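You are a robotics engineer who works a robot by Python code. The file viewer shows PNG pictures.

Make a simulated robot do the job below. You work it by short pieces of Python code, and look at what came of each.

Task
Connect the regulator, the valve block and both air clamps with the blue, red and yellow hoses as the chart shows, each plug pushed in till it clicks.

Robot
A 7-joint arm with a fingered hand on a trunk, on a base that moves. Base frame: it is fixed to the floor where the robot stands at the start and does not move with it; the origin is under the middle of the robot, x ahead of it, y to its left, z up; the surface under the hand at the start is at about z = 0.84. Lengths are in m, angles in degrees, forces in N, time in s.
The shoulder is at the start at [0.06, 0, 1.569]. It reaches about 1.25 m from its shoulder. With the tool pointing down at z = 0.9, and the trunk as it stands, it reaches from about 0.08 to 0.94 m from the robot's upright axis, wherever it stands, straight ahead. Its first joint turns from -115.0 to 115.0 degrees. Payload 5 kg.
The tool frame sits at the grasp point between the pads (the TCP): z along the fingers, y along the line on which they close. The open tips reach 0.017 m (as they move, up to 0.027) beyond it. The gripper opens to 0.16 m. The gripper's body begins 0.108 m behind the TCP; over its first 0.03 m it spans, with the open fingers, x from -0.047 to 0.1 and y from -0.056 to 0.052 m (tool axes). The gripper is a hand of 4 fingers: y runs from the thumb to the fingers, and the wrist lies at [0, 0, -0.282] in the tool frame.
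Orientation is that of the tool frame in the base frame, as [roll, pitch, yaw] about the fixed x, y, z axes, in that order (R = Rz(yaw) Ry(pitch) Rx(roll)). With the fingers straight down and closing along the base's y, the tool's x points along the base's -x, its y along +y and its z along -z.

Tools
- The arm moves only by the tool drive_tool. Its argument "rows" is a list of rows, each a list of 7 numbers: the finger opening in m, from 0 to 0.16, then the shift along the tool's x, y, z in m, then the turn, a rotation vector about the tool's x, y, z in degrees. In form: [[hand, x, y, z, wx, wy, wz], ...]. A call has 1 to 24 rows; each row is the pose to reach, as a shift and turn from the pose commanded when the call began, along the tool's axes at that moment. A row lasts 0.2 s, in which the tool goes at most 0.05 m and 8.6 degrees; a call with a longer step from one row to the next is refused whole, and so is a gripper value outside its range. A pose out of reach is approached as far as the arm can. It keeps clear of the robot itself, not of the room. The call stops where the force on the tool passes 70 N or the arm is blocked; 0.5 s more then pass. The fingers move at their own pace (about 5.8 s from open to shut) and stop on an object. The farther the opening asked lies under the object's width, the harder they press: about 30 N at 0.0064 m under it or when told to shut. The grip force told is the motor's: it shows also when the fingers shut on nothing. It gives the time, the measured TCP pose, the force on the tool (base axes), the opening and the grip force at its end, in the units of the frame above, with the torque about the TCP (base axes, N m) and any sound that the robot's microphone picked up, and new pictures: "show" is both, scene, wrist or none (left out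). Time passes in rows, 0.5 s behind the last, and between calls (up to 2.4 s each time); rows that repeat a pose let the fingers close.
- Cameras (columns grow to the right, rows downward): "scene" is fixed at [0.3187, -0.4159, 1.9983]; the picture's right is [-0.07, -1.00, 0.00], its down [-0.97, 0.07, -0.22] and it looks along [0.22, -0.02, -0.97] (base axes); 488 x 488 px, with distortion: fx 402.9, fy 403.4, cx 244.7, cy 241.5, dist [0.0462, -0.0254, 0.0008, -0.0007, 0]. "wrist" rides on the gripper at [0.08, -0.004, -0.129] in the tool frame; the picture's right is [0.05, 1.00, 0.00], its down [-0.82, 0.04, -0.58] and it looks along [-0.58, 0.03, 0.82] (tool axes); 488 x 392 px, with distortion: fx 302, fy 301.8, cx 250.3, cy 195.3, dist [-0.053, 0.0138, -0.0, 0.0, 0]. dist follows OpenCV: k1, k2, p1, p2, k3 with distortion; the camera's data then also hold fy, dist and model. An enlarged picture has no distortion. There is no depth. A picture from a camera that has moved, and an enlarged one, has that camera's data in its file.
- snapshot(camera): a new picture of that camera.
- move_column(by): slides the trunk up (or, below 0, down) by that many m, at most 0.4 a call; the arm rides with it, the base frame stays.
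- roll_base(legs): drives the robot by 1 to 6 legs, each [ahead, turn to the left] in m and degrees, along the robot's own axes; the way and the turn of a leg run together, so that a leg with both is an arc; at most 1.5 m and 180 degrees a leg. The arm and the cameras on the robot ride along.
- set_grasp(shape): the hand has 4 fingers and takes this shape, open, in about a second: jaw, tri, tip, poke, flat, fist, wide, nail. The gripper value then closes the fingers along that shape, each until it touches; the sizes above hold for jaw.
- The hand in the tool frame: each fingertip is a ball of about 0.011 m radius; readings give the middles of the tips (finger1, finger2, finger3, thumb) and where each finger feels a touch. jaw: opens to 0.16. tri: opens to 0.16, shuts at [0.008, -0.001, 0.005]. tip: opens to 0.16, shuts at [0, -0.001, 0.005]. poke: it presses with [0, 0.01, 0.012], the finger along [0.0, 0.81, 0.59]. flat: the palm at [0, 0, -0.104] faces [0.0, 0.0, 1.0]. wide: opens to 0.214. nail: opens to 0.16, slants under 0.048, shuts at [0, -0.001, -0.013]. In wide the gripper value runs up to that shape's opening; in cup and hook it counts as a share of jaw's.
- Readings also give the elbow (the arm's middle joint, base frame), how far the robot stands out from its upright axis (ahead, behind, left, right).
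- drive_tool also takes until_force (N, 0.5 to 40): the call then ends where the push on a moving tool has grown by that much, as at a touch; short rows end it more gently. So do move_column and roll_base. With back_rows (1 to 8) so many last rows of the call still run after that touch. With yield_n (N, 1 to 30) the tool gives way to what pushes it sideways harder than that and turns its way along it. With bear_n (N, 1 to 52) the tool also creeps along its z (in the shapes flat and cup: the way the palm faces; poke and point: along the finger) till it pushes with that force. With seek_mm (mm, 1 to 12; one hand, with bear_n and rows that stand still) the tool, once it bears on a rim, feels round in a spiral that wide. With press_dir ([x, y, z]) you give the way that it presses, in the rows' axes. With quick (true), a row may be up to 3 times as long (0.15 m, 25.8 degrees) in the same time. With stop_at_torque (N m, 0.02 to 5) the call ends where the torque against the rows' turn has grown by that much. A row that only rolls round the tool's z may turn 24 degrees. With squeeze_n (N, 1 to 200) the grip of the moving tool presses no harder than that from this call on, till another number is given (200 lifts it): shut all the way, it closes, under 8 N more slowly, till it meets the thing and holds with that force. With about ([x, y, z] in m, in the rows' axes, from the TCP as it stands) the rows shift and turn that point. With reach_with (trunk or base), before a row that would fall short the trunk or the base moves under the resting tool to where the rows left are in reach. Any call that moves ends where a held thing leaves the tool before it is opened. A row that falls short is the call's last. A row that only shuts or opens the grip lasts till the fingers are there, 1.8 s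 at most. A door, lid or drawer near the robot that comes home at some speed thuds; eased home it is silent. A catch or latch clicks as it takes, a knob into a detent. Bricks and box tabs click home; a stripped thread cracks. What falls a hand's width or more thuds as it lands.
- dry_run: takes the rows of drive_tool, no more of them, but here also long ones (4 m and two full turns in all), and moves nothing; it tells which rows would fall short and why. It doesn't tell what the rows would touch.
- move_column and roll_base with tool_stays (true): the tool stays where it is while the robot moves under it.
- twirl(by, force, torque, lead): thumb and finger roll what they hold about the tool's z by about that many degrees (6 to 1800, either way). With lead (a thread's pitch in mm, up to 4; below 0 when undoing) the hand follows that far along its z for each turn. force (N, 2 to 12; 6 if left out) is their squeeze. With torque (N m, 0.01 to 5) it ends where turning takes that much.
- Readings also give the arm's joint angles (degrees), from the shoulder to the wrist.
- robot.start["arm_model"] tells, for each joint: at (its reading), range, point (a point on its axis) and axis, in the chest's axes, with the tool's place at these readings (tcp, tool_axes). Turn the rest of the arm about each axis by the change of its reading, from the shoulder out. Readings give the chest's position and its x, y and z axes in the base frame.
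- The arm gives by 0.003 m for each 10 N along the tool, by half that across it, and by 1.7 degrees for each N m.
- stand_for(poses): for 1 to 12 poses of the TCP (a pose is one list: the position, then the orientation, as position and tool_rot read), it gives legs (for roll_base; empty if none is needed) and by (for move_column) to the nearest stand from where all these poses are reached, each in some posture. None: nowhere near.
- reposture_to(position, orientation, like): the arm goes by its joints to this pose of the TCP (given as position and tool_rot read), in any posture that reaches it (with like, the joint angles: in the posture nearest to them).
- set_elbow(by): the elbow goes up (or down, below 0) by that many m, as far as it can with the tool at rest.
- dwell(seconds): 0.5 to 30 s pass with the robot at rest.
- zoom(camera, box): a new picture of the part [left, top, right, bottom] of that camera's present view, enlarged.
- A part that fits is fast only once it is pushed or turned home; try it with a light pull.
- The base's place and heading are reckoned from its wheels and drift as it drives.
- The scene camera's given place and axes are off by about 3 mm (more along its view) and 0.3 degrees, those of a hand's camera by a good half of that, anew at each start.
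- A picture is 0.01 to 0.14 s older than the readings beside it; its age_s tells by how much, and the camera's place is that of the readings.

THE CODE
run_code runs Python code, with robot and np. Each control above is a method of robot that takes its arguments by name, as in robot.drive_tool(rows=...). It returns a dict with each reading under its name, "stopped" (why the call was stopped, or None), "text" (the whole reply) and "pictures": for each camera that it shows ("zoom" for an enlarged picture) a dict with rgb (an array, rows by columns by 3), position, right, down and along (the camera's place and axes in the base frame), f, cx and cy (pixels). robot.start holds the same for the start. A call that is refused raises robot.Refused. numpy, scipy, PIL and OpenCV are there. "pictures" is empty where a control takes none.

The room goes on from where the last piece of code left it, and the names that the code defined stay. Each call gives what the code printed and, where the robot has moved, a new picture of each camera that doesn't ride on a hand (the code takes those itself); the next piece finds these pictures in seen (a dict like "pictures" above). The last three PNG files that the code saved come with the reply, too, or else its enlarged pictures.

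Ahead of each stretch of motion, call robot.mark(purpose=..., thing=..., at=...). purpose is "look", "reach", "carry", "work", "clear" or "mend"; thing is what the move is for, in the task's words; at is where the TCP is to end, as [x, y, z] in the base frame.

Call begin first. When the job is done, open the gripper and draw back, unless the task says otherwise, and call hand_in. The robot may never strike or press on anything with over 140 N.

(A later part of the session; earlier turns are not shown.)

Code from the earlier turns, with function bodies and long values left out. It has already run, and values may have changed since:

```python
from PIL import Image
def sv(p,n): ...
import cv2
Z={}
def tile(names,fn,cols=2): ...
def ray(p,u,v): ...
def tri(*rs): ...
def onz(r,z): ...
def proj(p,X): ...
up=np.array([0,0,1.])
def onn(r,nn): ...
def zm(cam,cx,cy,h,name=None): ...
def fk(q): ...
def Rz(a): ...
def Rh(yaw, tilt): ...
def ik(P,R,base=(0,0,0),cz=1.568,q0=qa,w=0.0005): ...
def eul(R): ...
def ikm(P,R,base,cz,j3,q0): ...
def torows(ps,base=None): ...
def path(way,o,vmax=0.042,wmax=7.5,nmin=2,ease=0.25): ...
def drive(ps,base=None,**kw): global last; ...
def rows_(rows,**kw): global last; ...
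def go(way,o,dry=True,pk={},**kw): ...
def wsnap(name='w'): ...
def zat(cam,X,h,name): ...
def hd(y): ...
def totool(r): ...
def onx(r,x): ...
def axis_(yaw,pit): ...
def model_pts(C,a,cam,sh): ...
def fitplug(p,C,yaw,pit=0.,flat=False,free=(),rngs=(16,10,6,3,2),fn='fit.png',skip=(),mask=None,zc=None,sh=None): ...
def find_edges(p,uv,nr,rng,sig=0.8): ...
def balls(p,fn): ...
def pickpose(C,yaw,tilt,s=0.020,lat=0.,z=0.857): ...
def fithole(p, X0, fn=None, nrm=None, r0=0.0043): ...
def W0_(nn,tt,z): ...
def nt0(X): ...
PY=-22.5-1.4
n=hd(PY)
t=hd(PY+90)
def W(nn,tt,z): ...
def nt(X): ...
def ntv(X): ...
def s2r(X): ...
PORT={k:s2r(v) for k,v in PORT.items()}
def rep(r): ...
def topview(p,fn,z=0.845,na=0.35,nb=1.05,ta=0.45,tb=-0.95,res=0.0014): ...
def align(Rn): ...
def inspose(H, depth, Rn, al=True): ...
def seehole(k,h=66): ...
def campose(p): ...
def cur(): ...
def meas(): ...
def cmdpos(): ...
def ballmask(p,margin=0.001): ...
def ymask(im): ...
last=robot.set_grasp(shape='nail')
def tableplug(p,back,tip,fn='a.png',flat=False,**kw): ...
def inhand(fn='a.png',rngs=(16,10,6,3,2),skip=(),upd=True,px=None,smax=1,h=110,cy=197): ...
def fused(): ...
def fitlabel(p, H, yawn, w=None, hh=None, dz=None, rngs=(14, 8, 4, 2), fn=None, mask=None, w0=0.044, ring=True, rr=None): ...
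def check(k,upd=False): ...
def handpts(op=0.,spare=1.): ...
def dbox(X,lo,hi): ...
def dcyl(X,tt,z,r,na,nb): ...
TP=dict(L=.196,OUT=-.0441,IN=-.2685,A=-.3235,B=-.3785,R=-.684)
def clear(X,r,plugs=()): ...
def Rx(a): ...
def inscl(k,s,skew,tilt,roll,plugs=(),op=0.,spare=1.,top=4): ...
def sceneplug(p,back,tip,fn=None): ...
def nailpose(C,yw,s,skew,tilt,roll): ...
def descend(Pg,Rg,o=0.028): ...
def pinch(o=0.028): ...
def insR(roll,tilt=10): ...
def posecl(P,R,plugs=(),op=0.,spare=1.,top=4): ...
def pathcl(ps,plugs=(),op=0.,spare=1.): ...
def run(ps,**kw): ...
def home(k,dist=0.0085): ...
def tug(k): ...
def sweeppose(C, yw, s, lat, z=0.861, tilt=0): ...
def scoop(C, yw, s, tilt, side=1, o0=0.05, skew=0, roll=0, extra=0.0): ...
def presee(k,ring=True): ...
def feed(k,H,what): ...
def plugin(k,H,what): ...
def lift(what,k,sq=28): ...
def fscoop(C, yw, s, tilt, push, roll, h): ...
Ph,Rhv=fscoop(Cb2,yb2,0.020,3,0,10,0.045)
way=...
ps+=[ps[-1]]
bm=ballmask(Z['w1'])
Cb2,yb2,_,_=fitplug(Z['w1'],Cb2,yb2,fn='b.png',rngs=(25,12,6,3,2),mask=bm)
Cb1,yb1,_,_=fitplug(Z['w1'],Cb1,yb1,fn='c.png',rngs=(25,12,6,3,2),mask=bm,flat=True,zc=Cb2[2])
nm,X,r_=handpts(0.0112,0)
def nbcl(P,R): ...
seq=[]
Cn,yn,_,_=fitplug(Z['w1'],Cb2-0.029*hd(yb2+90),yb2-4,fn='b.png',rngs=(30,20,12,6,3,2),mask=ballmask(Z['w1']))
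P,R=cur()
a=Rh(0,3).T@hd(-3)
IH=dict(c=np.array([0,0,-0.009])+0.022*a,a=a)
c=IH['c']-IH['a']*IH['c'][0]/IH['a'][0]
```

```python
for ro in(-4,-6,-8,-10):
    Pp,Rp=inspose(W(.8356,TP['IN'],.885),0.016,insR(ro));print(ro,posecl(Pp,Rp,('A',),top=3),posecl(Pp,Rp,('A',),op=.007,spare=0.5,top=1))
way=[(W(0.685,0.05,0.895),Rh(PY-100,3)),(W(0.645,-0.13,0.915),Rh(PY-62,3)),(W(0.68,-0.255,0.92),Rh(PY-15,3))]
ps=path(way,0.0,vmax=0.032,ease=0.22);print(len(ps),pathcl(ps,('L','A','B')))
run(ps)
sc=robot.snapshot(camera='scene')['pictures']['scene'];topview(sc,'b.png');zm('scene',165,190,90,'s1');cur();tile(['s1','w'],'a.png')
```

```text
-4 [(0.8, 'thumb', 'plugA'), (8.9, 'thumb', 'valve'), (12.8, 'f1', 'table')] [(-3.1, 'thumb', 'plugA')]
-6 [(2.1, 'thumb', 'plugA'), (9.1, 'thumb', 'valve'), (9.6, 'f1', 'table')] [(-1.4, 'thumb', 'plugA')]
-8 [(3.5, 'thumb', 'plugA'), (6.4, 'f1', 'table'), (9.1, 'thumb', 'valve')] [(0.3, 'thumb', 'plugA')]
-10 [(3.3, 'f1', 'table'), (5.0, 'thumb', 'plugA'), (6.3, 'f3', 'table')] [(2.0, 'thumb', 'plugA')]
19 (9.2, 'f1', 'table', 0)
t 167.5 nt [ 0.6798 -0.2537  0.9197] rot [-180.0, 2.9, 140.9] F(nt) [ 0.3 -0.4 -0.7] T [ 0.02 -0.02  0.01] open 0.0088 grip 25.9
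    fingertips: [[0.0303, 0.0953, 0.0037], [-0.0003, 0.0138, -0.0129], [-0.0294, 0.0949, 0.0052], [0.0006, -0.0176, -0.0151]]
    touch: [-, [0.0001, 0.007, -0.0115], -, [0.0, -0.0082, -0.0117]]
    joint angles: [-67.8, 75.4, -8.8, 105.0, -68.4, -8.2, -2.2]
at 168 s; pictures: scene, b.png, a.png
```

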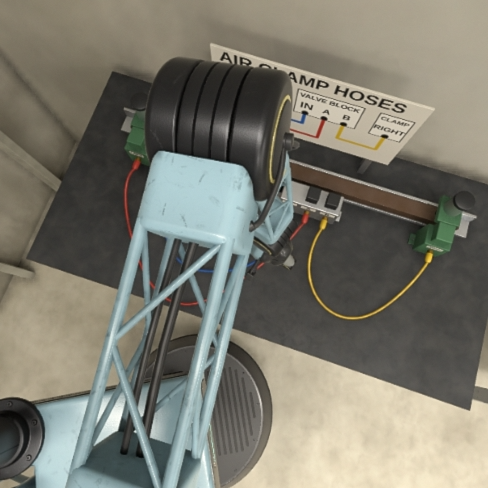

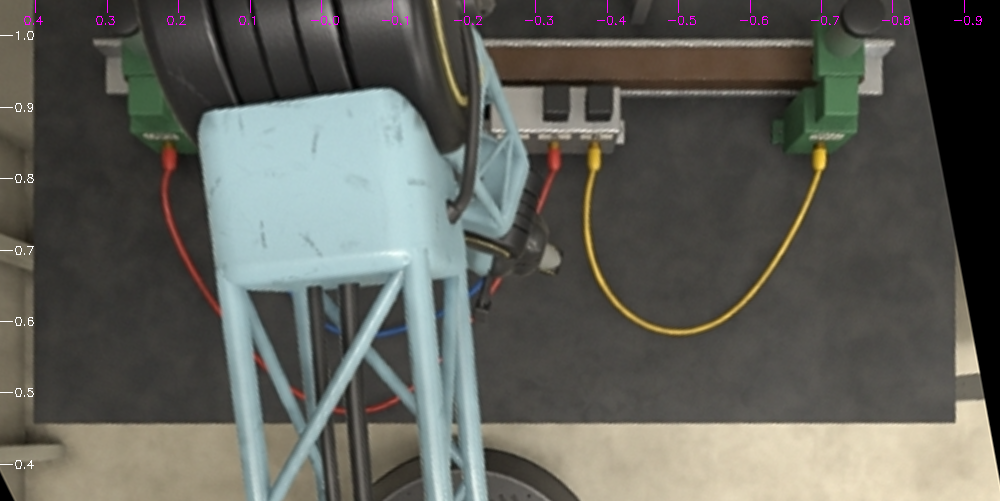

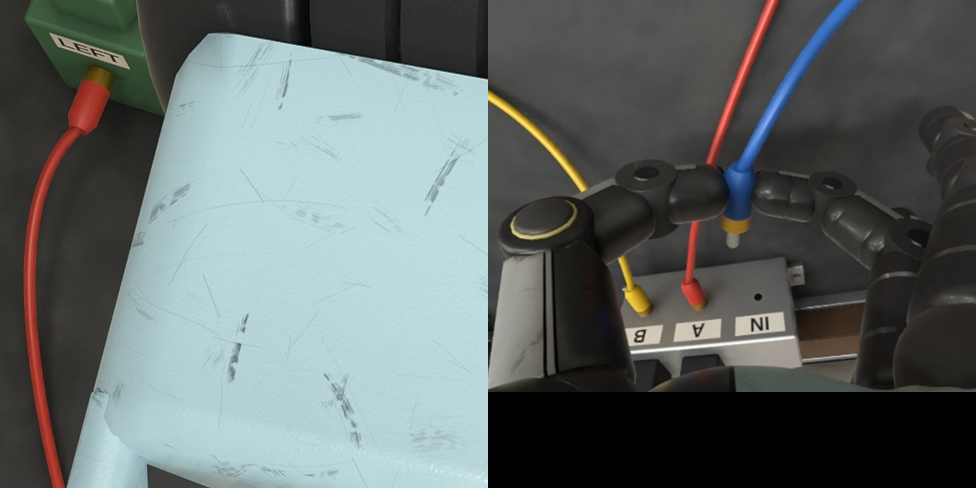

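```python
PORT['IN']=W(.8362,-.2692,.8852)
Pp,Rp=inspose(PORT['IN'],-0.007,insR(-8.5))
way=[(Pp-0.03*n+0.02*up+0.003*t,Rp),(Pp-0.006*n+0.001*up,Rp),(Pp,Rp)]
ps=path(way,0.0,vmax=0.02,ease=0.3);ps+=[ps[-1]];print(len(ps),pathcl(ps,('A','B')))
run(ps)
H=presee('IN',False)
```

```text
10 (5.8, 'f1', 'table', 8)
t 170.4 nt [ 0.789  -0.2718  0.8758] rot [-171.7, 2.8, 158.7] F(nt) [-0.3 -0.3 -0.4] T [0.04 0.04 0.  ] open 0.0088 grip 26.0
    fingertips: [[0.0303, 0.0953, 0.0037], [-0.0003, 0.0138, -0.0129], [-0.0294, 0.0949, 0.0052], [0.0006, -0.0176, -0.0151]]
    touch: [-, [0.0007, 0.0073, -0.0114], -, [0.0005, -0.0083, -0.0109]]
    joint angles: [-51.4, 83.7, 13.5, 84.7, -72.3, 22.0, -31.3]
fit C [ 0.6317 -0.5728  0.885 ] nt [ 0.8116 -0.2701  0.885 ] yaw -24.07 pitch -0.21 med|e| 0.20 inl 91 / 92 {}
in hand c [-0.023  -0.0004 -0.008 ] a [-0.9974 -0.038   0.0606] axis at x=0 [ 0.      0.0004 -0.0094] tip nt [ 0.8286 -0.2701  0.8849] yaw rel -0.17
label fit: hole nt [ 0.836  -0.2699  0.8846] yaw -23.97 w,h,dz,r [42.     17.0499 26.      4.1   ] med 0.01 68 / 68
tip - hole [-0.0074 -0.0002  0.0003]
cam [ 0.789  -0.2718  0.8758] meas [ 0.7887 -0.2708  0.8764] cmd [ 0.7891 -0.2704  0.8763]
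at 170 s; pictures: scene, b.png, c.png, a.png
```

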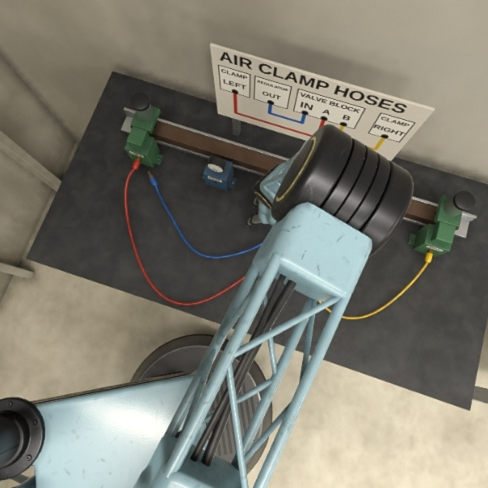

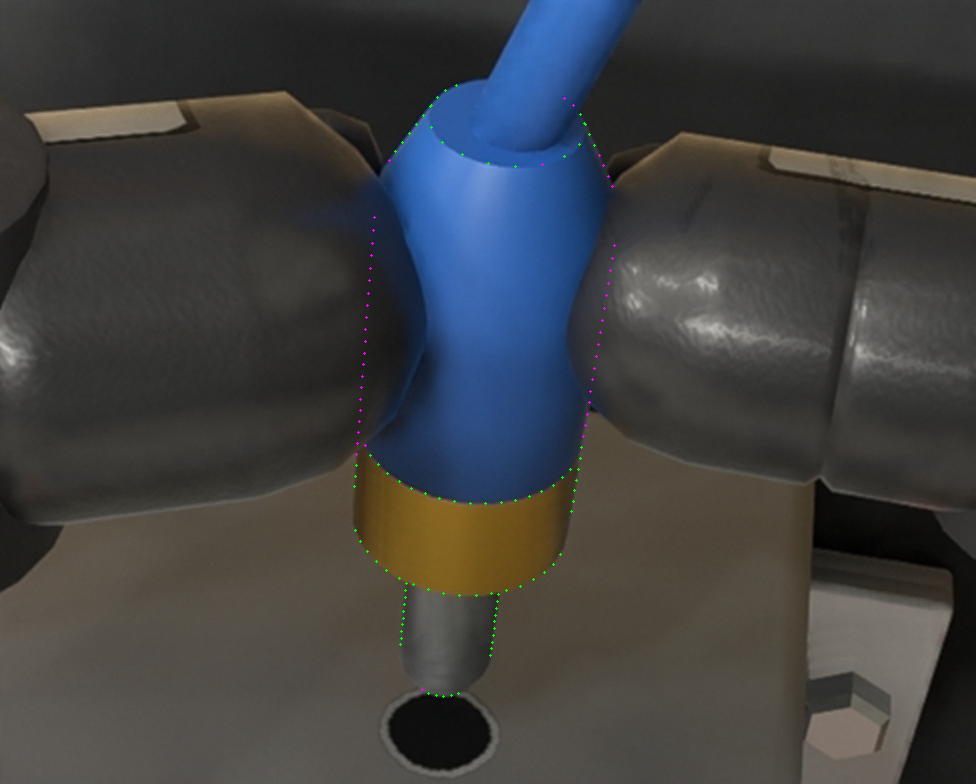

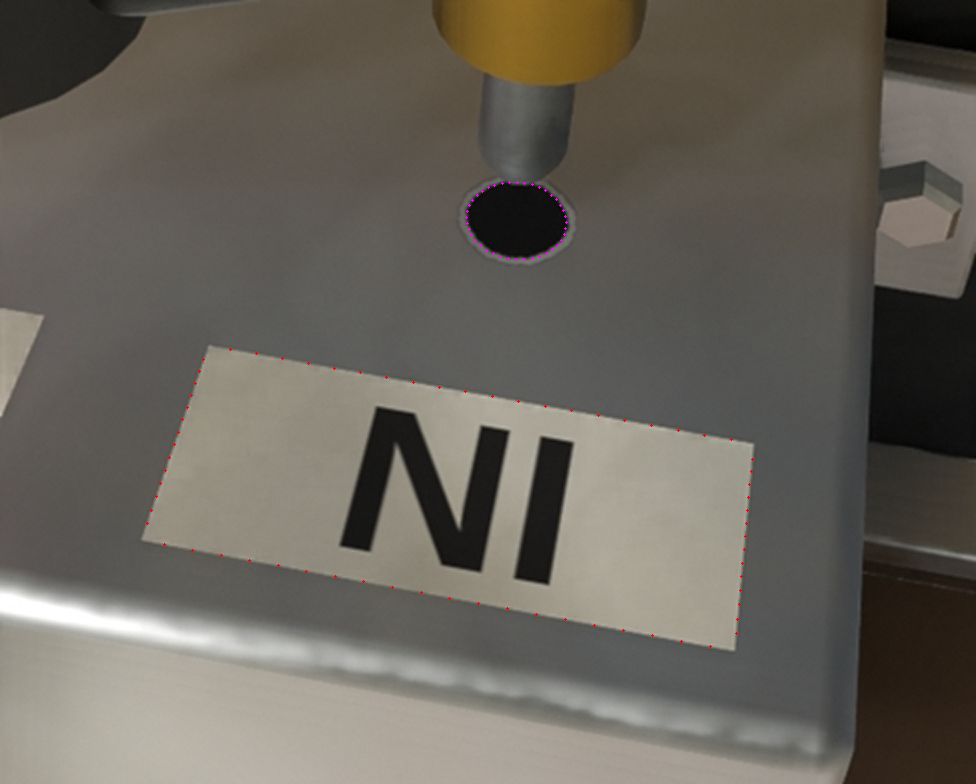

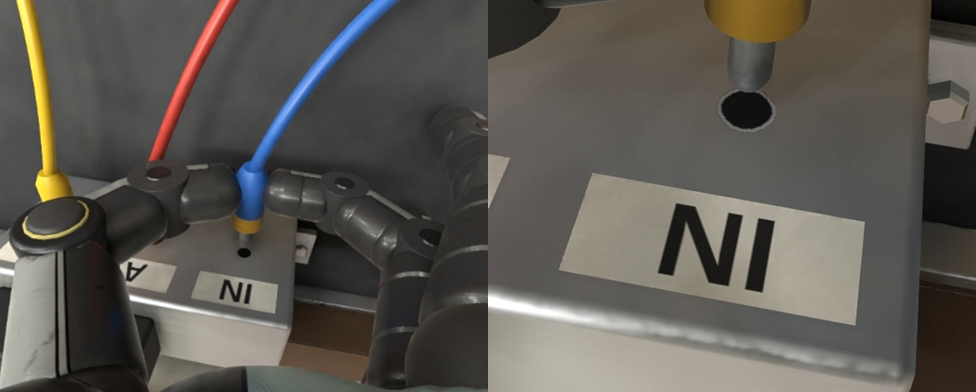

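```python
p=zm('scene',150,185,70,'sb3');Image.fromarray(cv2.resize(p['rgb'],None,fx=2,fy=2,interpolation=cv2.INTER_CUBIC)).save('a.png')
sc=robot.snapshot(camera='scene')['pictures']['scene'];topview(sc,'b.png')
```

```text
at 170 s; pictures: a.png, b.png
```

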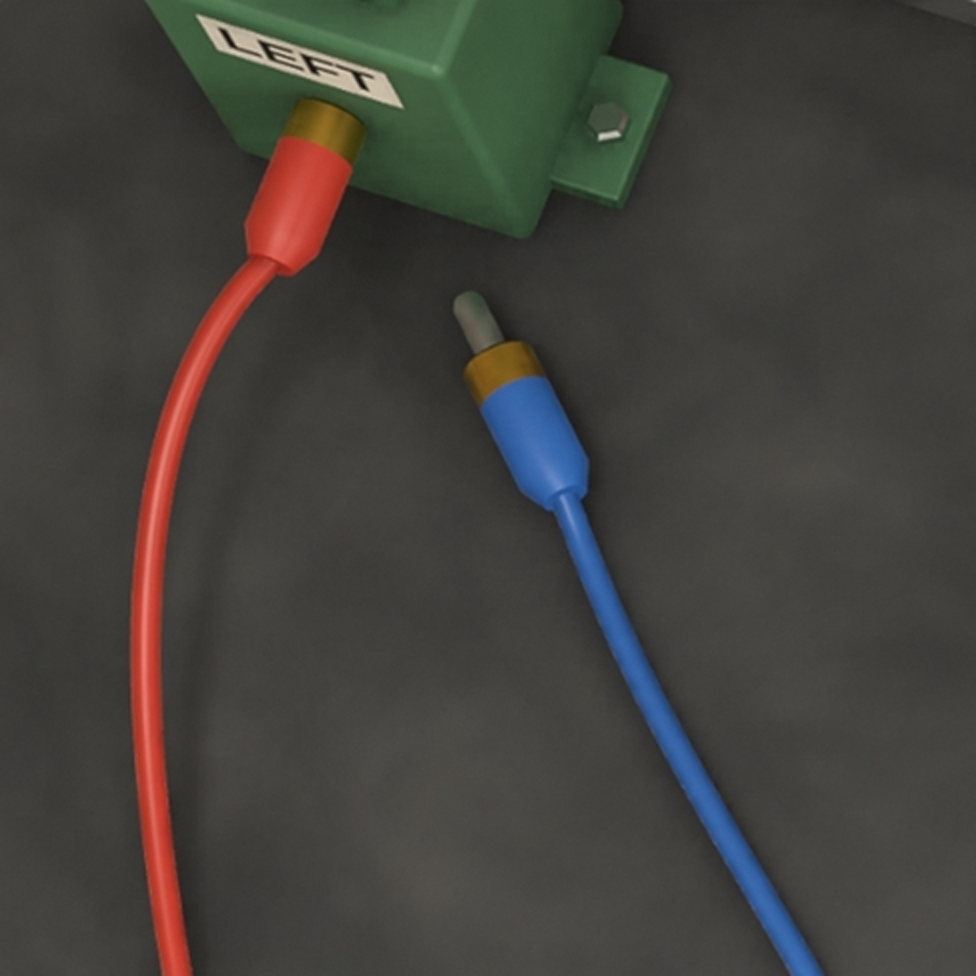

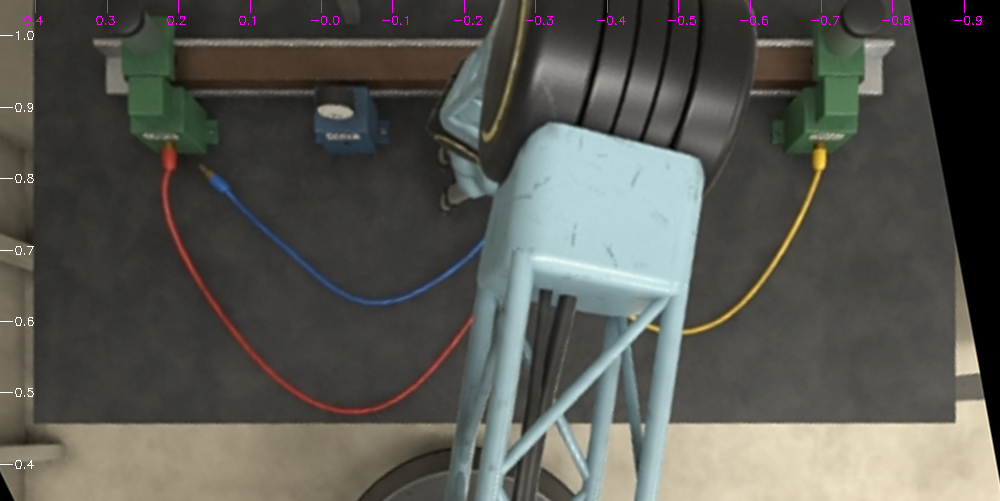

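```python
Cb,yb=sceneplug(Z['sb3'],(283,248),(233,147));Cb=Cb-0.0015*t
red=[]
for uv,z in[((268,262),.885),((200,350),.882),((160,480),.875),((146,640),.866),((152,800),.857),((176,970),.850)]:
    red.append(s2r(onz(ray(Z['sb3'],uv[0]/2,uv[1]/2),z)))
red=np.array(red);red=np.array([red[i]*(1-u)+red[i+1]*u for i in range(len(red)-1) for u in np.linspace(0,1,6)])
def hosecl(P,R,op,spare):
    nm,X,r_=handpts(op,spare);d=np.linalg.norm((P+X@R.T)[:,None]-red[None],axis=2).min(1)-r_-0.0033
    return sorted((round(float(1000*d[nm==f].min()),1),str(f)) for f in set(nm))[:3]
for sk in(-20,-10,0,10,20):
    Pg,Rg=nailpose(Cb,yb,0.024,sk,10,1.5)
    print(sk,[c for c in posecl(Pg,Rg,('L',),0.009,0,top=9) if c[2]!='table'][:3],'|',hosecl(Pg,Rg,0.009,0),'|',hosecl(Pg,Rg,0,0.4),hosecl(Pg+0.02*up,Rg,0,1))
```

```text
fit C [ 0.8039 -0.1648  0.848 ] nt [0.8037 0.1726 0.848 ] yaw 23.60 pitch 0.00 med|e| 0.10 inl 129 / 131 {}
scene plug nt [0.8058 0.1554 0.848 ] yaw rel 46.09528838521484
-20 [(27.1, 'f2', 'plugL'), (27.1, 'f3', 'plugL'), (32.9, 'palm', 'clampL2')] | [(1.2, 'f2'), (5.5, 'f1'), (16.2, 'f3')] | [(-3.0, 'f1'), (6.1, 'f2'), (9.8, 'f3')] [(-8.3, 'f1'), (8.6, 'f3'), (14.4, 'f2')]
-10 [(32.7, 'palm', 'clampL'), (33.7, 'palm', 'clampL2'), (35.3, 'f2', 'plugL')] | [(1.0, 'f1'), (7.6, 'f2'), (15.2, 'f3')] | [(-8.5, 'f1'), (8.5, 'f3'), (12.4, 'f2')] [(-12.2, 'f1'), (6.7, 'f3'), (19.3, 'f2')]
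0 [(30.8, 'palm', 'clampL'), (32.5, 'palm', 'clampL2'), (35.4, 'thumb', 'flangeL')] | [(-5.0, 'f1'), (13.2, 'f3'), (13.7, 'f2')] | [(-12.3, 'f1'), (6.0, 'f3'), (18.4, 'f2')] [(-5.2, 'f1'), (2.6, 'f3'), (25.1, 'f2')]
10 [(28.1, 'palm', 'clampL'), (28.3, 'thumb', 'flangeL'), (29.5, 'palm', 'clampL2')] | [(-10.9, 'f1'), (10.7, 'f3'), (21.1, 'f2')] | [(-4.0, 'f1'), (2.9, 'f3'), (25.2, 'f2')] [(-0.7, 'f3'), (5.7, 'f1'), (31.2, 'f2')]
20 [(20.3, 'thumb', 'flangeL'), (24.7, 'palm', 'clampL2'), (25.0, 'palm', 'clampL')] | [(-1.4, 'f1'), (6.2, 'f3'), (29.2, 'f2')] | [(-2.6, 'f3'), (7.8, 'f1'), (32.9, 'f2')] [(-7.4, 'f3'), (18.6, 'f1'), (37.2, 'f2')]
at 170 s; pictures: none, as the robot has not moved
```

```python
ok=plugin('IN',H,'blue plug into valve port IN');print(ok)
p=zm('scene',150,185,70,'sb3');Image.fromarray(p['rgb']).save('c.png')
```

```text
t 173.3 nt [ 0.8061 -0.2702  0.875 ] rot [-171.7, 3.0, 158.8] F(nt) [-2.7 -0.1  0.4] T [ 0.06 -0.01 -0.01] open 0.0088 grip 25.7
    fingertips: [[0.0303, 0.0953, 0.0037], [-0.0003, 0.0138, -0.0129], [-0.0294, 0.0949, 0.0052], [0.0006, -0.0176, -0.0151]]
    touch: [-, [0.0002, 0.0069, -0.0113], -, [0.0001, -0.0082, -0.0104]]
    joint angles: [-50.2, 84.9, 15.5, 81.6, -70.4, 24.4, -35.2]
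    stopped in row 10: the force on the tool changed by as much as was asked; the commanded pose now lies on the row's line, as far along as the tool got
label fit: hole nt [ 0.8351 -0.2687  0.8847] yaw -23.98 w,h,dz,r [42.     17.0499 26.      4.1   ] med 0.10 62 / 63
fit C [ 0.6476 -0.5781  0.8847] nt [ 0.8282 -0.2685  0.8847] yaw -24.20 pitch 0.29 med|e| 0.17 inl 68 / 69 {}
in hand c [-0.0227 -0.0005 -0.0086] a [-0.9977 -0.0415  0.0534] axis at x=0 [ 0.      0.0004 -0.0098] tip nt [ 0.8452 -0.2686  0.8848] yaw rel -0.30
gap collar-face 0.0069 axis offset at face [-0.      0.0001  0.0001]
t 174.7 nt [ 0.8086 -0.2713  0.8736] rot [-171.7, 3.0, 158.7] F(nt) [-13.8   0.    0.5] T [ 0.01 -0.18  0.01] open 0.0086 grip 25.9
    fingertips: [[0.0303, 0.0953, 0.0037], [0.0005, 0.0144, -0.0121], [-0.0294, 0.0949, 0.0052], [0.0006, -0.0176, -0.0151]]
    touch: [-, [0.001, 0.0078, -0.0115], -, [-0.0004, -0.0076, -0.0105]]
    joint angles: [-50.0, 85.1, 15.9, 80.9, -69.9, 24.9, -36.0]
label fit: hole nt [ 0.8352 -0.2697  0.8834] yaw -23.89 w,h,dz,r [42.0001 17.0498 26.      4.1   ] med 0.10 64 / 64
fit C [ 0.649  -0.5798  0.8835] nt [ 0.8302 -0.2695  0.8835] yaw -24.29 pitch 0.61 med|e| 0.18 inl 70 / 70 {}
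in hand c [-0.0222 -0.0004 -0.0088] a [-0.9979 -0.0428  0.0478] axis at x=0 [ 0.      0.0005 -0.0098] tip nt [ 0.8472 -0.2696  0.8836] yaw rel -0.39
gap collar-face 0.0049 axis offset at face [-0.      0.0001  0.0001]
NO SNAP
False
at 175 s; pictures: scene, b.png, a.png, c.png
```

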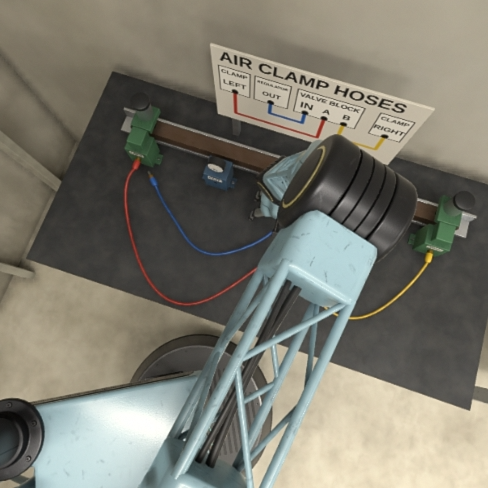

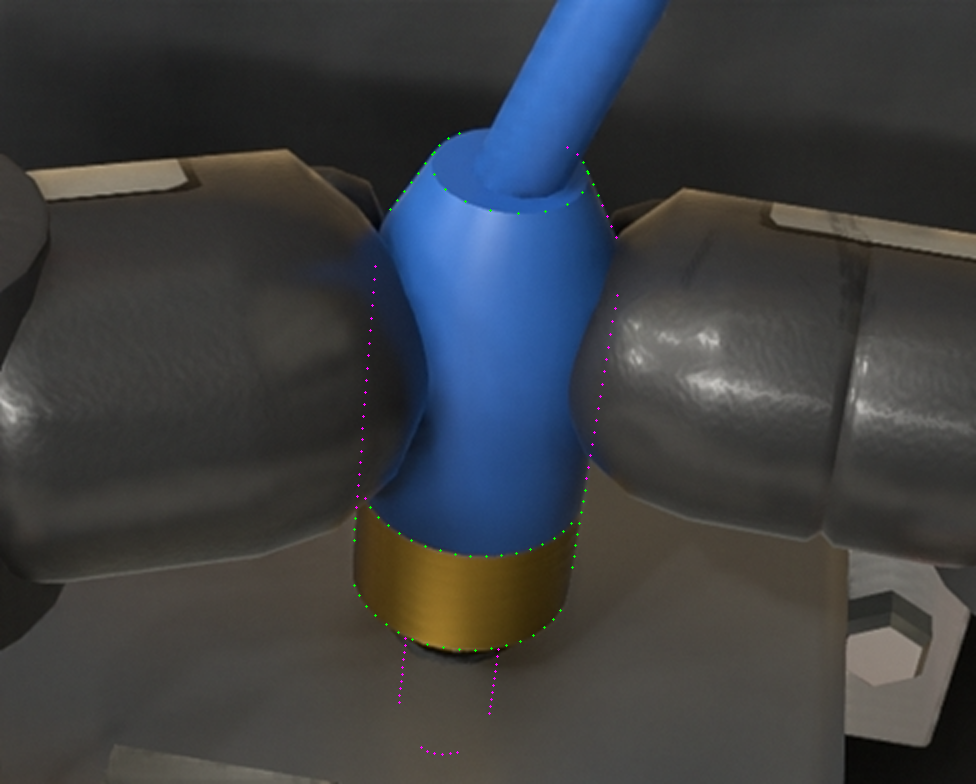

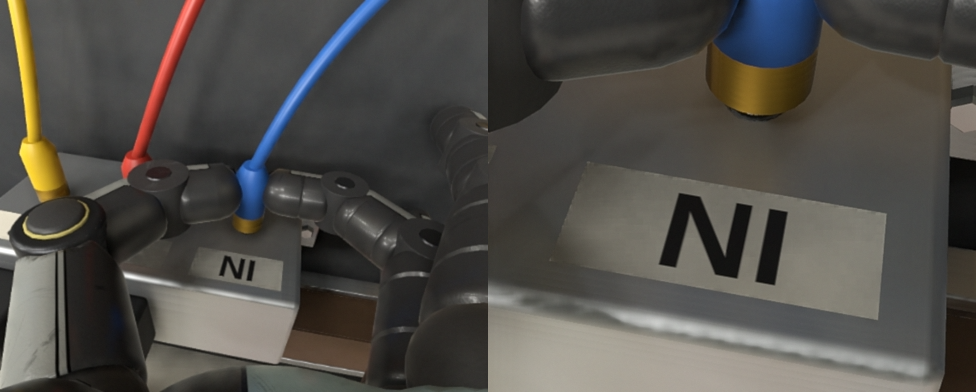

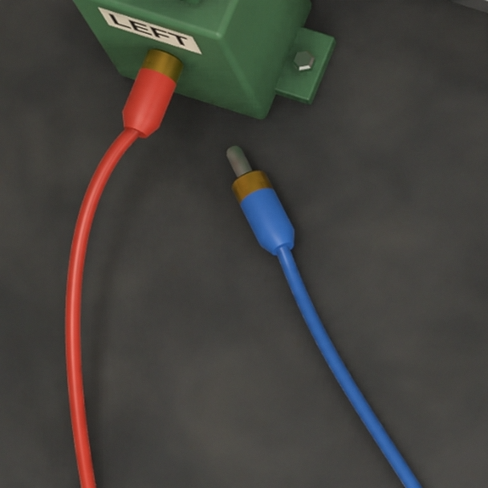

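```python
def home(k,dist=0.0085,N=6,uf=20):
    P,R=cur()
    drive([(P+n*d,R,0.0) for d in np.linspace(0,dist,N+1)[1:]],until_force=uf)
    snap='snap' in last['text'] or 'click' in last['text']
    H,C,a=check(k);return snap,(H-C)@n
sn,gap=home('IN',0.003,3,10)
if sn and gap<0.002: print(tug('IN'))
```

```text
t 175.6 nt [ 0.8131 -0.2712  0.8771] rot [-171.6, 2.9, 158.7] F(nt) [-12.6  -1.5   0.5] T [-0.02 -0.12 -0.04] open 0.0079 grip 25.9
    fingertips: [[0.0303, 0.0953, 0.0037], [0.0005, 0.0144, -0.0121], [-0.0294, 0.0949, 0.0052], [0.0006, -0.0176, -0.0151]]
    touch: [-, [-0.0008, 0.0079, -0.0094], -, [-0.0001, -0.0088, -0.0109]]
    joint angles: [-49.8, 85.3, 16.4, 80.4, -69.4, 25.5, -36.8]
    heard: snap
label fit: hole nt [ 0.8358 -0.2699  0.8859] yaw -23.90 w,h,dz,r [42.0001 17.0497 26.      4.1   ] med 0.10 68 / 68
fit C [ 0.653  -0.5817  0.8864] nt [ 0.8347 -0.2696  0.8864] yaw -24.75 pitch -0.48 med|e| 0.19 inl 66 / 69 {}
in hand c [-0.022  -0.0005 -0.0082] a [-0.9966 -0.0478  0.0678] axis at x=0 [ 0.      0.0005 -0.0097] tip nt [ 0.8516 -0.2699  0.8863] yaw rel -0.85
gap collar-face 0.0012 axis offset at face [-0.      0.0002  0.0004]
t 176.4 nt [ 0.8119 -0.2713  0.8771] rot [-171.6, 3.0, 158.7] F(nt) [ 6.  -0.7 -0.4] T [ 0.03  0.06 -0.02] open 0.0078 grip 26.3
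    fingertips: [[0.0303, 0.0953, 0.0037], [0.0005, 0.0144, -0.0121], [-0.0294, 0.0949, 0.0052], [0.0007, -0.0167, -0.0137]]
    touch: [-, [0.0005, 0.0086, -0.0101], -, [0.0006, -0.0076, -0.0113]]
    joint angles: [-50.0, 85.0, 15.9, 80.9, -69.8, 24.8, -36.1]
label fit: hole nt [ 0.8353 -0.27    0.886 ] yaw -23.83 w,h,dz,r [42.0001 17.0497 26.      4.1   ] med 0.09 66 / 67
fit C [ 0.6527 -0.5818  0.8862] nt [ 0.8344 -0.2698  0.8862] yaw -24.62 pitch 0.03 med|e| 0.18 inl 65 / 68 {}
in hand c [-0.023  -0.0006 -0.0078] a [-0.997  -0.0477  0.0616] axis at x=0 [ 0.      0.0005 -0.0093] tip nt [ 0.8514 -0.27    0.8862] yaw rel -0.72
gap collar-face 0.0009 axis offset at face [-0.      0.0002  0.0002]
0.0009026440502966657
at 176 s; pictures: scene, b.png, a.png
```

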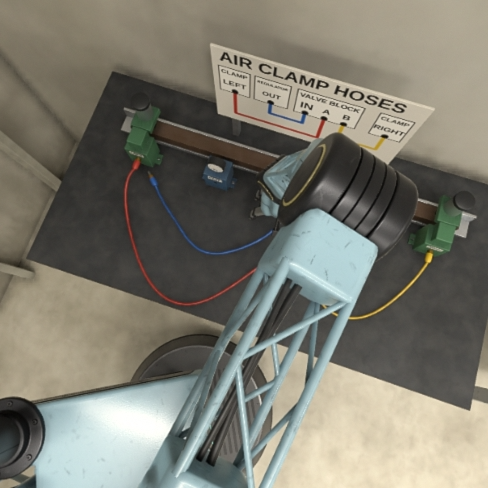

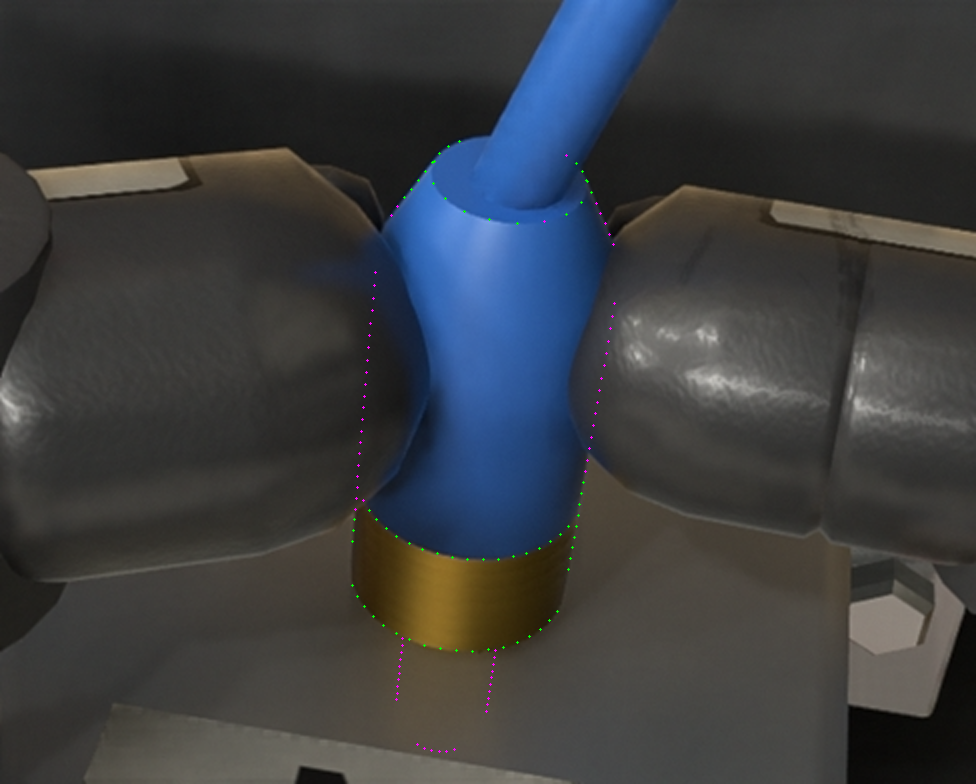

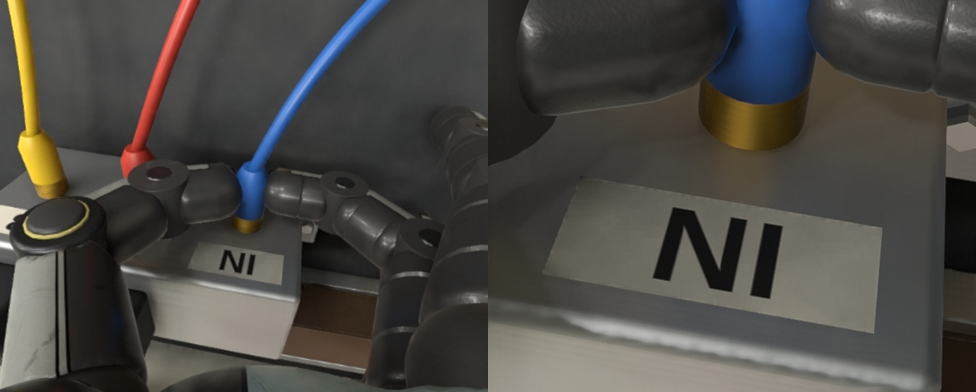

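```python
for sk in(-8,-4,0): print(sk,inscl('OUT',0.0235,sk,11,0))
p=zm('scene',150,185,70,'sb3');Cb,yb=sceneplug(p,(283,248),(233,147));Cb=Cb-0.0012*t
Pg,Rg=nailpose(Cb,yb,0.0235,-10,11,2)
P,R=cur()
robot.mark(purpose='clear',thing='blue plug in valve port IN',at=[float(x) for x in P+0.03*up])
rows_([[0.019,0,0,0,0,0,0]]);assert last['opening']>0.017
P,R=cur()
way=[(P+0.03*up-0.005*n,R),(W(0.76,-0.22,0.925),Rh(PY+8,6)),(W(0.745,0.0,0.92),Rh(PY+22,10)),(W(0.775,0.125,0.90),Rg),(Pg+0.03*up,Rg)]
ps=path(way,0.029,vmax=0.038,ease=0.2);ps=[(p,r,0.019 if i<3 else o) for i,(p,r,o) in enumerate(ps)];ps+=[ps[-1]];cl=pathcl(ps[3:],('L','B','A','IN'),op=0.009,spare=0);print(len(ps),cl)
assert cl[0]>10
robot.mark(purpose='reach',thing='blue hose, second plug',at=[float(x) for x in Pg])
run(ps)
cur();zat('wrist',Cb-0.008*hd(yb),95,'w1')
Cb,yb,_,_=fitplug(Z['w1'],Cb,yb,fn='b.png',rngs=(25,12,6,3,2),mask=ballmask(Z['w1']));tile(['w','w1'],'a.png')
```

```text
-8 [(8.0, 'palm', 'gauge'), (9.3, 'f2', 'reg'), (14.7, 'f1', 'table'), (15.0, 'thumb', 'reg')]
-4 [(8.6, 'palm', 'gauge'), (12.0, 'f2', 'reg'), (13.9, 'thumb', 'reg'), (14.7, 'f1', 'table')]
0 [(8.6, 'palm', 'gauge'), (12.7, 'thumb', 'reg'), (14.4, 'f2', 'reg'), (14.7, 'f1', 'table')]
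fit C [ 0.8038 -0.1648  0.848 ] nt [0.8037 0.1727 0.848 ] yaw 23.83 pitch 0.00 med|e| 0.10 inl 129 / 131 {}
scene plug nt [0.8057 0.1554 0.848 ] yaw rel 46.3257052206761
t 178.8 nt [ 0.8125 -0.2714  0.8773] rot [-171.7, 2.9, 158.7] F(nt) [-0.   0.5 -0.2] T [-0.01  0.01  0.01] open 0.0204 grip 0.1
    mean F(nt) [ 0.22 -0.22  0.32]
    fingertips: [[0.0301, 0.1174, -0.0098], [-0.0005, 0.0198, -0.0115], [-0.0299, 0.1196, -0.0089], [0.0001, -0.0222, -0.0138]]
    joint angles: [-49.9, 85.0, 16.1, 80.9, -69.6, 25.1, -36.5]
18 (28.5, 'f2', 'plugL', 13)
t 182.7 nt [0.7892 0.1375 0.8676] rot [178.1, 10.7, -167.8] F(nt) [0.3 0.1 0.1] T [-0.01 -0.03  0.01] open 0.0265 grip 0.1
    fingertips: [[0.03, 0.1242, -0.0144], [0.0, 0.0245, -0.0117], [-0.0294, 0.1252, -0.0155], [0.0005, -0.0266, -0.0138]]
    joint angles: [-70.0, 91.9, 30.2, 72.2, -75.1, 23.8, -49.2]
fit C [ 0.7957 -0.1812  0.8477] nt [0.8029 0.1543 0.8477] yaw 22.62 pitch 0.01 med|e| 0.18 inl 136 / 136 {}
at 183 s; pictures: scene, b.png, a.png
```

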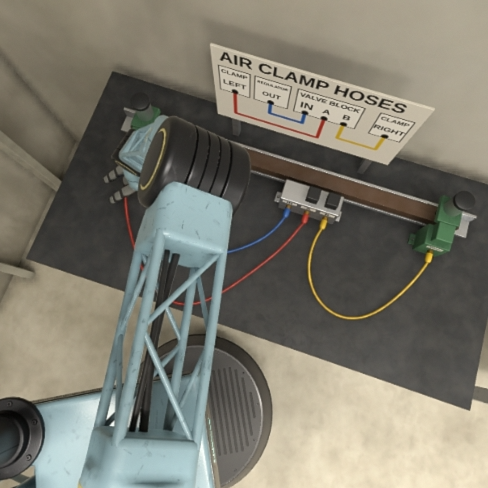

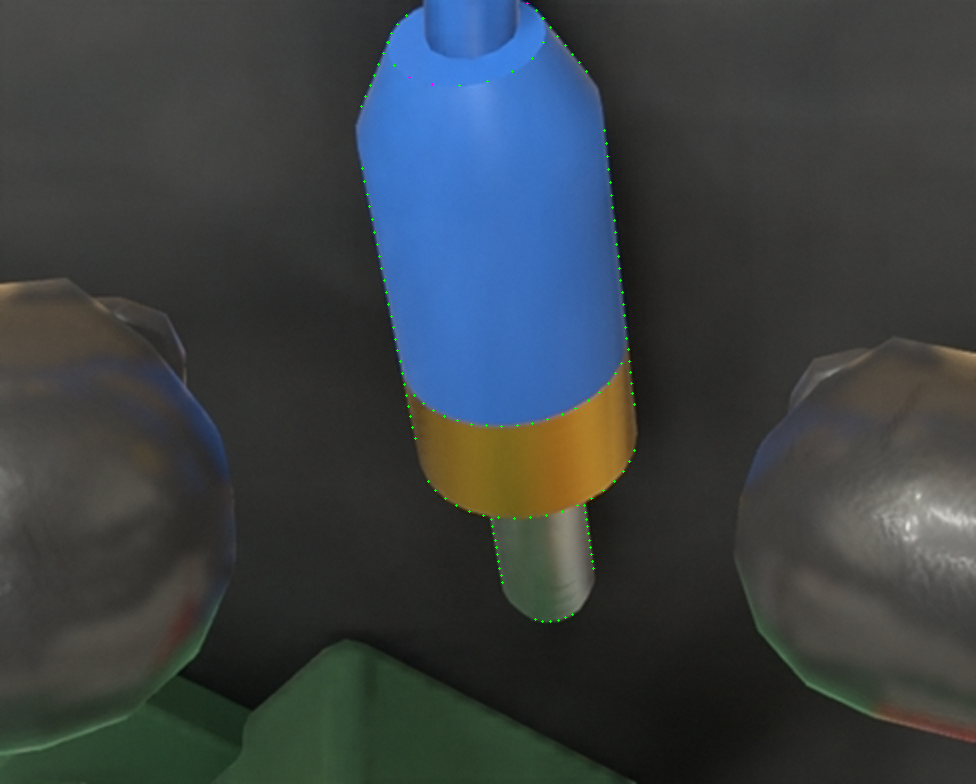

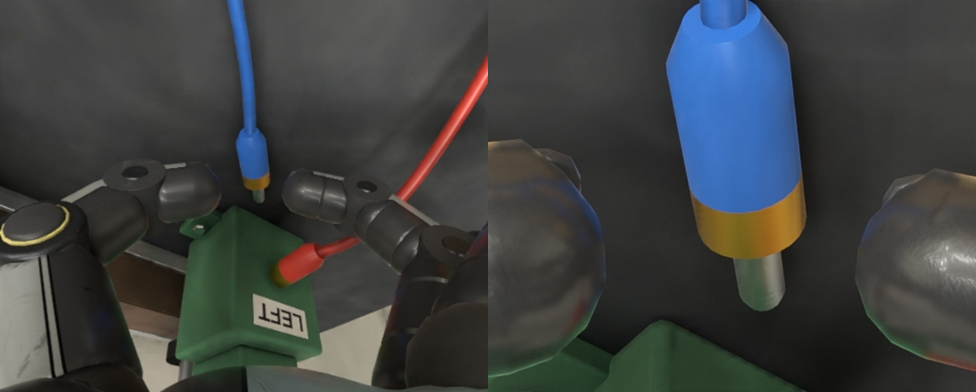

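```python
Pg,Rg=nailpose(Cb,yb,0.0235,-10,11,2)
descend(Pg,Rg,0.029)
assert cur()[0][2]<Pg[2]+0.004
pinch(0.029)
assert last['opening']>0.009 and last['grasp_force']>3
a=Rh(0,11).T@hd(8);IH=dict(c=np.array([0,0,-0.009])+0.0235*a,a=a)
inhand(fn='b.png',cy=205)
c=IH['c']-IH['a']*IH['c'][0]/IH['a'][0]
if -0.012<c[2]<-0.008 and 0.019<-IH['c'][0]<0.027:
    lift('blue hose, second plug to the regulator','OUT',28)
    IH['a']=Rh(0,11).T@hd(np.degrees(np.arcsin(IH['a'][1]))*0.75);IH['c']=c+np.linalg.norm(IH['c']-c)*IH['a']
    inhand(fn='b.png',cy=205)
tile(['w','wp'],'a.png')
```

```text
t 184.6 nt [0.7896 0.1373 0.8396] rot [178.3, 11.2, -167.8] F(nt) [-0.1 -0.2  0.5] T [-0.01 -0.02  0.  ] open 0.0271 grip 0.0
    fingertips: [[0.03, 0.1242, -0.0144], [0.0, 0.0245, -0.0117], [-0.0294, 0.1252, -0.0155], [0.0005, -0.0266, -0.0138]]
    touch: [-, -, -, [0.0078, -0.0173, -0.0021]]
    joint angles: [-71.0, 94.7, 29.3, 69.1, -75.5, 22.5, -49.2]
t 186.5 nt [0.7891 0.1398 0.8406] rot [177.6, 11.1, -168.0] F(nt) [-1.   1.4  3.2] T [0.2  0.3  0.02] open 0.0115 grip 5.9
    mean F(nt) [-0.37 -0.12  2.26]
    fingertips: [[0.0303, 0.1199, -0.0097], [0.0, 0.0149, -0.0125], [-0.0301, 0.1118, -0.0057], [-0.0003, -0.0202, -0.0135]]
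    touch: [[0.0311, 0.1186, -0.001], [-0.0014, 0.0059, -0.0099], -, [0.003, -0.0097, -0.0106]]
    joint angles: [-70.6, 94.9, 29.9, 69.0, -75.0, 22.7, -50.1]
fit C [ 0.7981 -0.1815  0.849 ] nt [0.8052 0.1551 0.849 ] yaw 22.35 pitch -0.77 med|e| 0.19 inl 99 / 100 {}
in hand c [-0.0232  0.0032 -0.0039] a [-0.9625  0.1711  0.2104] axis at x=0 [ 0.    -0.001 -0.009] tip nt [0.8169 0.1674 0.8488] yaw rel 46.25
t 188.1 nt [0.7896 0.1379 0.8643] rot [178.1, 11.2, -167.8] F(nt) [-0.2 -0.4 -0.3] T [-0.01 -0.05  0.  ] open 0.0077 grip 12.4
    fingertips: [[0.0293, 0.097, 0.0044], [-0.0001, 0.0126, -0.0119], [-0.0303, 0.0926, 0.0046], [-0.0003, -0.0191, -0.0146]]
    touch: [-, [0.0003, 0.0065, -0.0087], -, [0.0017, -0.0097, -0.0104]]
    joint angles: [-70.8, 91.7, 28.8, 72.4, -75.4, 22.3, -47.8]
fit C [ 0.7981 -0.1845  0.8721] nt [0.8064 0.1523 0.8721] yaw 19.32 pitch -0.64 med|e| 0.22 inl 90 / 93 {}
in hand c [-0.0232  0.0018 -0.0033] a [-0.971   0.1173  0.2085] axis at x=0 [ 0.     -0.001  -0.0083] tip nt [0.8188 0.164  0.8719] yaw rel 43.22
at 188 s; pictures: scene, b.png, a.png
```

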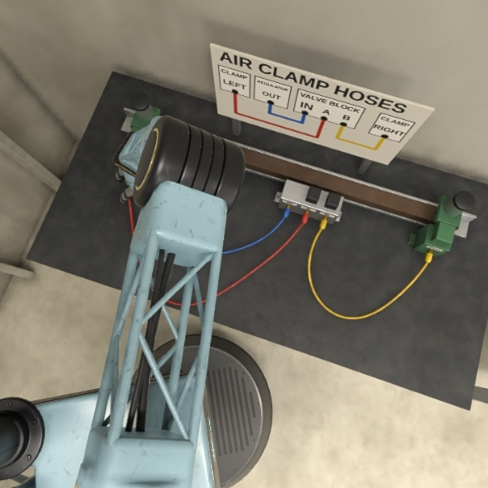

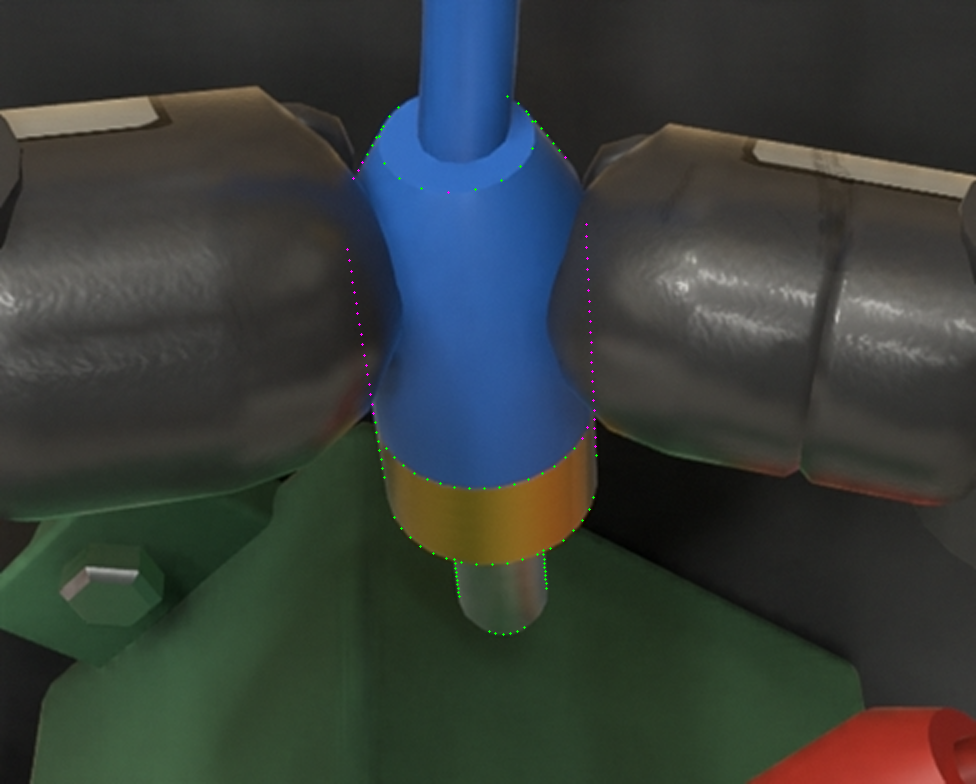

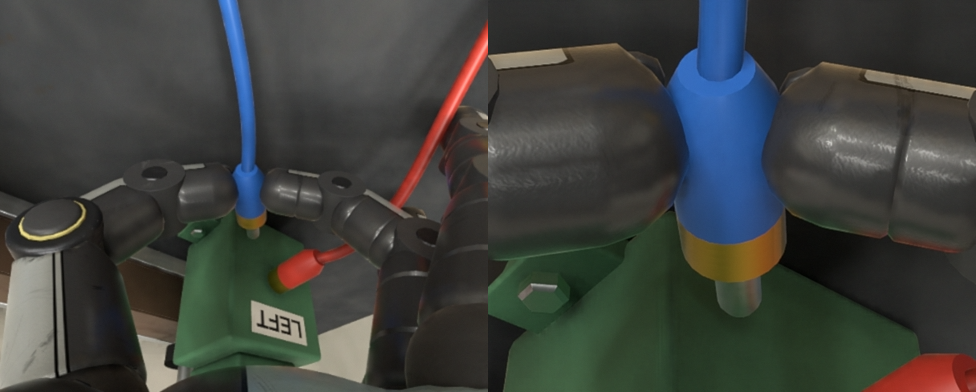

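```python
PORT['OUT']=W(.8352,-.0447,.8853)
Pp,Rp=inspose(PORT['OUT'],-0.007,insR(0))
print(posecl(*inspose(W(.8356,TP['OUT'],.885),0.016,insR(0))))
P,R=cur()
way=[(P+0.04*up-0.002*n,R),(W(0.765,0.09,0.92),Rh(PY+22,11)),(Pp-0.025*n+0.012*up+0.012*t,Rp),(Pp-0.006*n,Rp),(Pp,Rp)]
ps=path(way,0.0,vmax=0.026,ease=0.25);ps+=[ps[-1]];print(len(ps),pathcl(ps,('L','IN')),min(hosecl(p,r,0,1)[0] for p,r,_ in ps[3:]))
run(ps)
H=presee('OUT',False)
```

```text
[(10.9, 'f2', 'reg'), (11.5, 'palm', 'gauge'), (15.2, 'thumb', 'reg'), (15.7, 'f1', 'table')]
15 (10.1, 'f1', 'table', 0) (25.4, 'f1')
t 191.6 nt [ 0.7892 -0.0435  0.8768] rot [179.9, 11.8, 149.6] F(nt) [0.6 0.3 0.6] T [ 0.01  0.04 -0.04] open 0.0065 grip 27.3
    fingertips: [[0.0299, 0.0952, 0.0044], [-0.0001, 0.0126, -0.0119], [-0.0298, 0.0948, 0.0032], [0.0004, -0.0183, -0.0148]]
    touch: [-, [-0.0003, 0.0059, -0.0092], -, [0.0025, -0.0088, -0.0108]]
    joint angles: [-71.6, 83.0, 9.9, 86.1, -92.3, 13.2, 18.0]
fit C [ 0.7232 -0.3664  0.885 ] nt [ 0.8116 -0.0443  0.885 ] yaw -25.19 pitch 0.49 med|e| 0.19 inl 80 / 82 {}
in hand c [-0.0236  0.0018 -0.0034] a [-0.9765  0.0922  0.1948] axis at x=0 [ 0.     -0.0004 -0.0081] tip nt [ 0.8286 -0.0447  0.8851] yaw rel -1.29
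label fit: hole nt [ 0.8345 -0.0442  0.8857] yaw -24.03 w,h,dz,r [42.     17.0501 26.      4.1   ] med 0.09 68 / 68
tip - hole [-0.0059 -0.0005 -0.0006]
cam [ 0.7892 -0.0435  0.8768] meas [ 0.7897 -0.043   0.8774] cmd [ 0.79   -0.0438  0.8765]
at 192 s; pictures: scene, b.png, c.png, a.png
```

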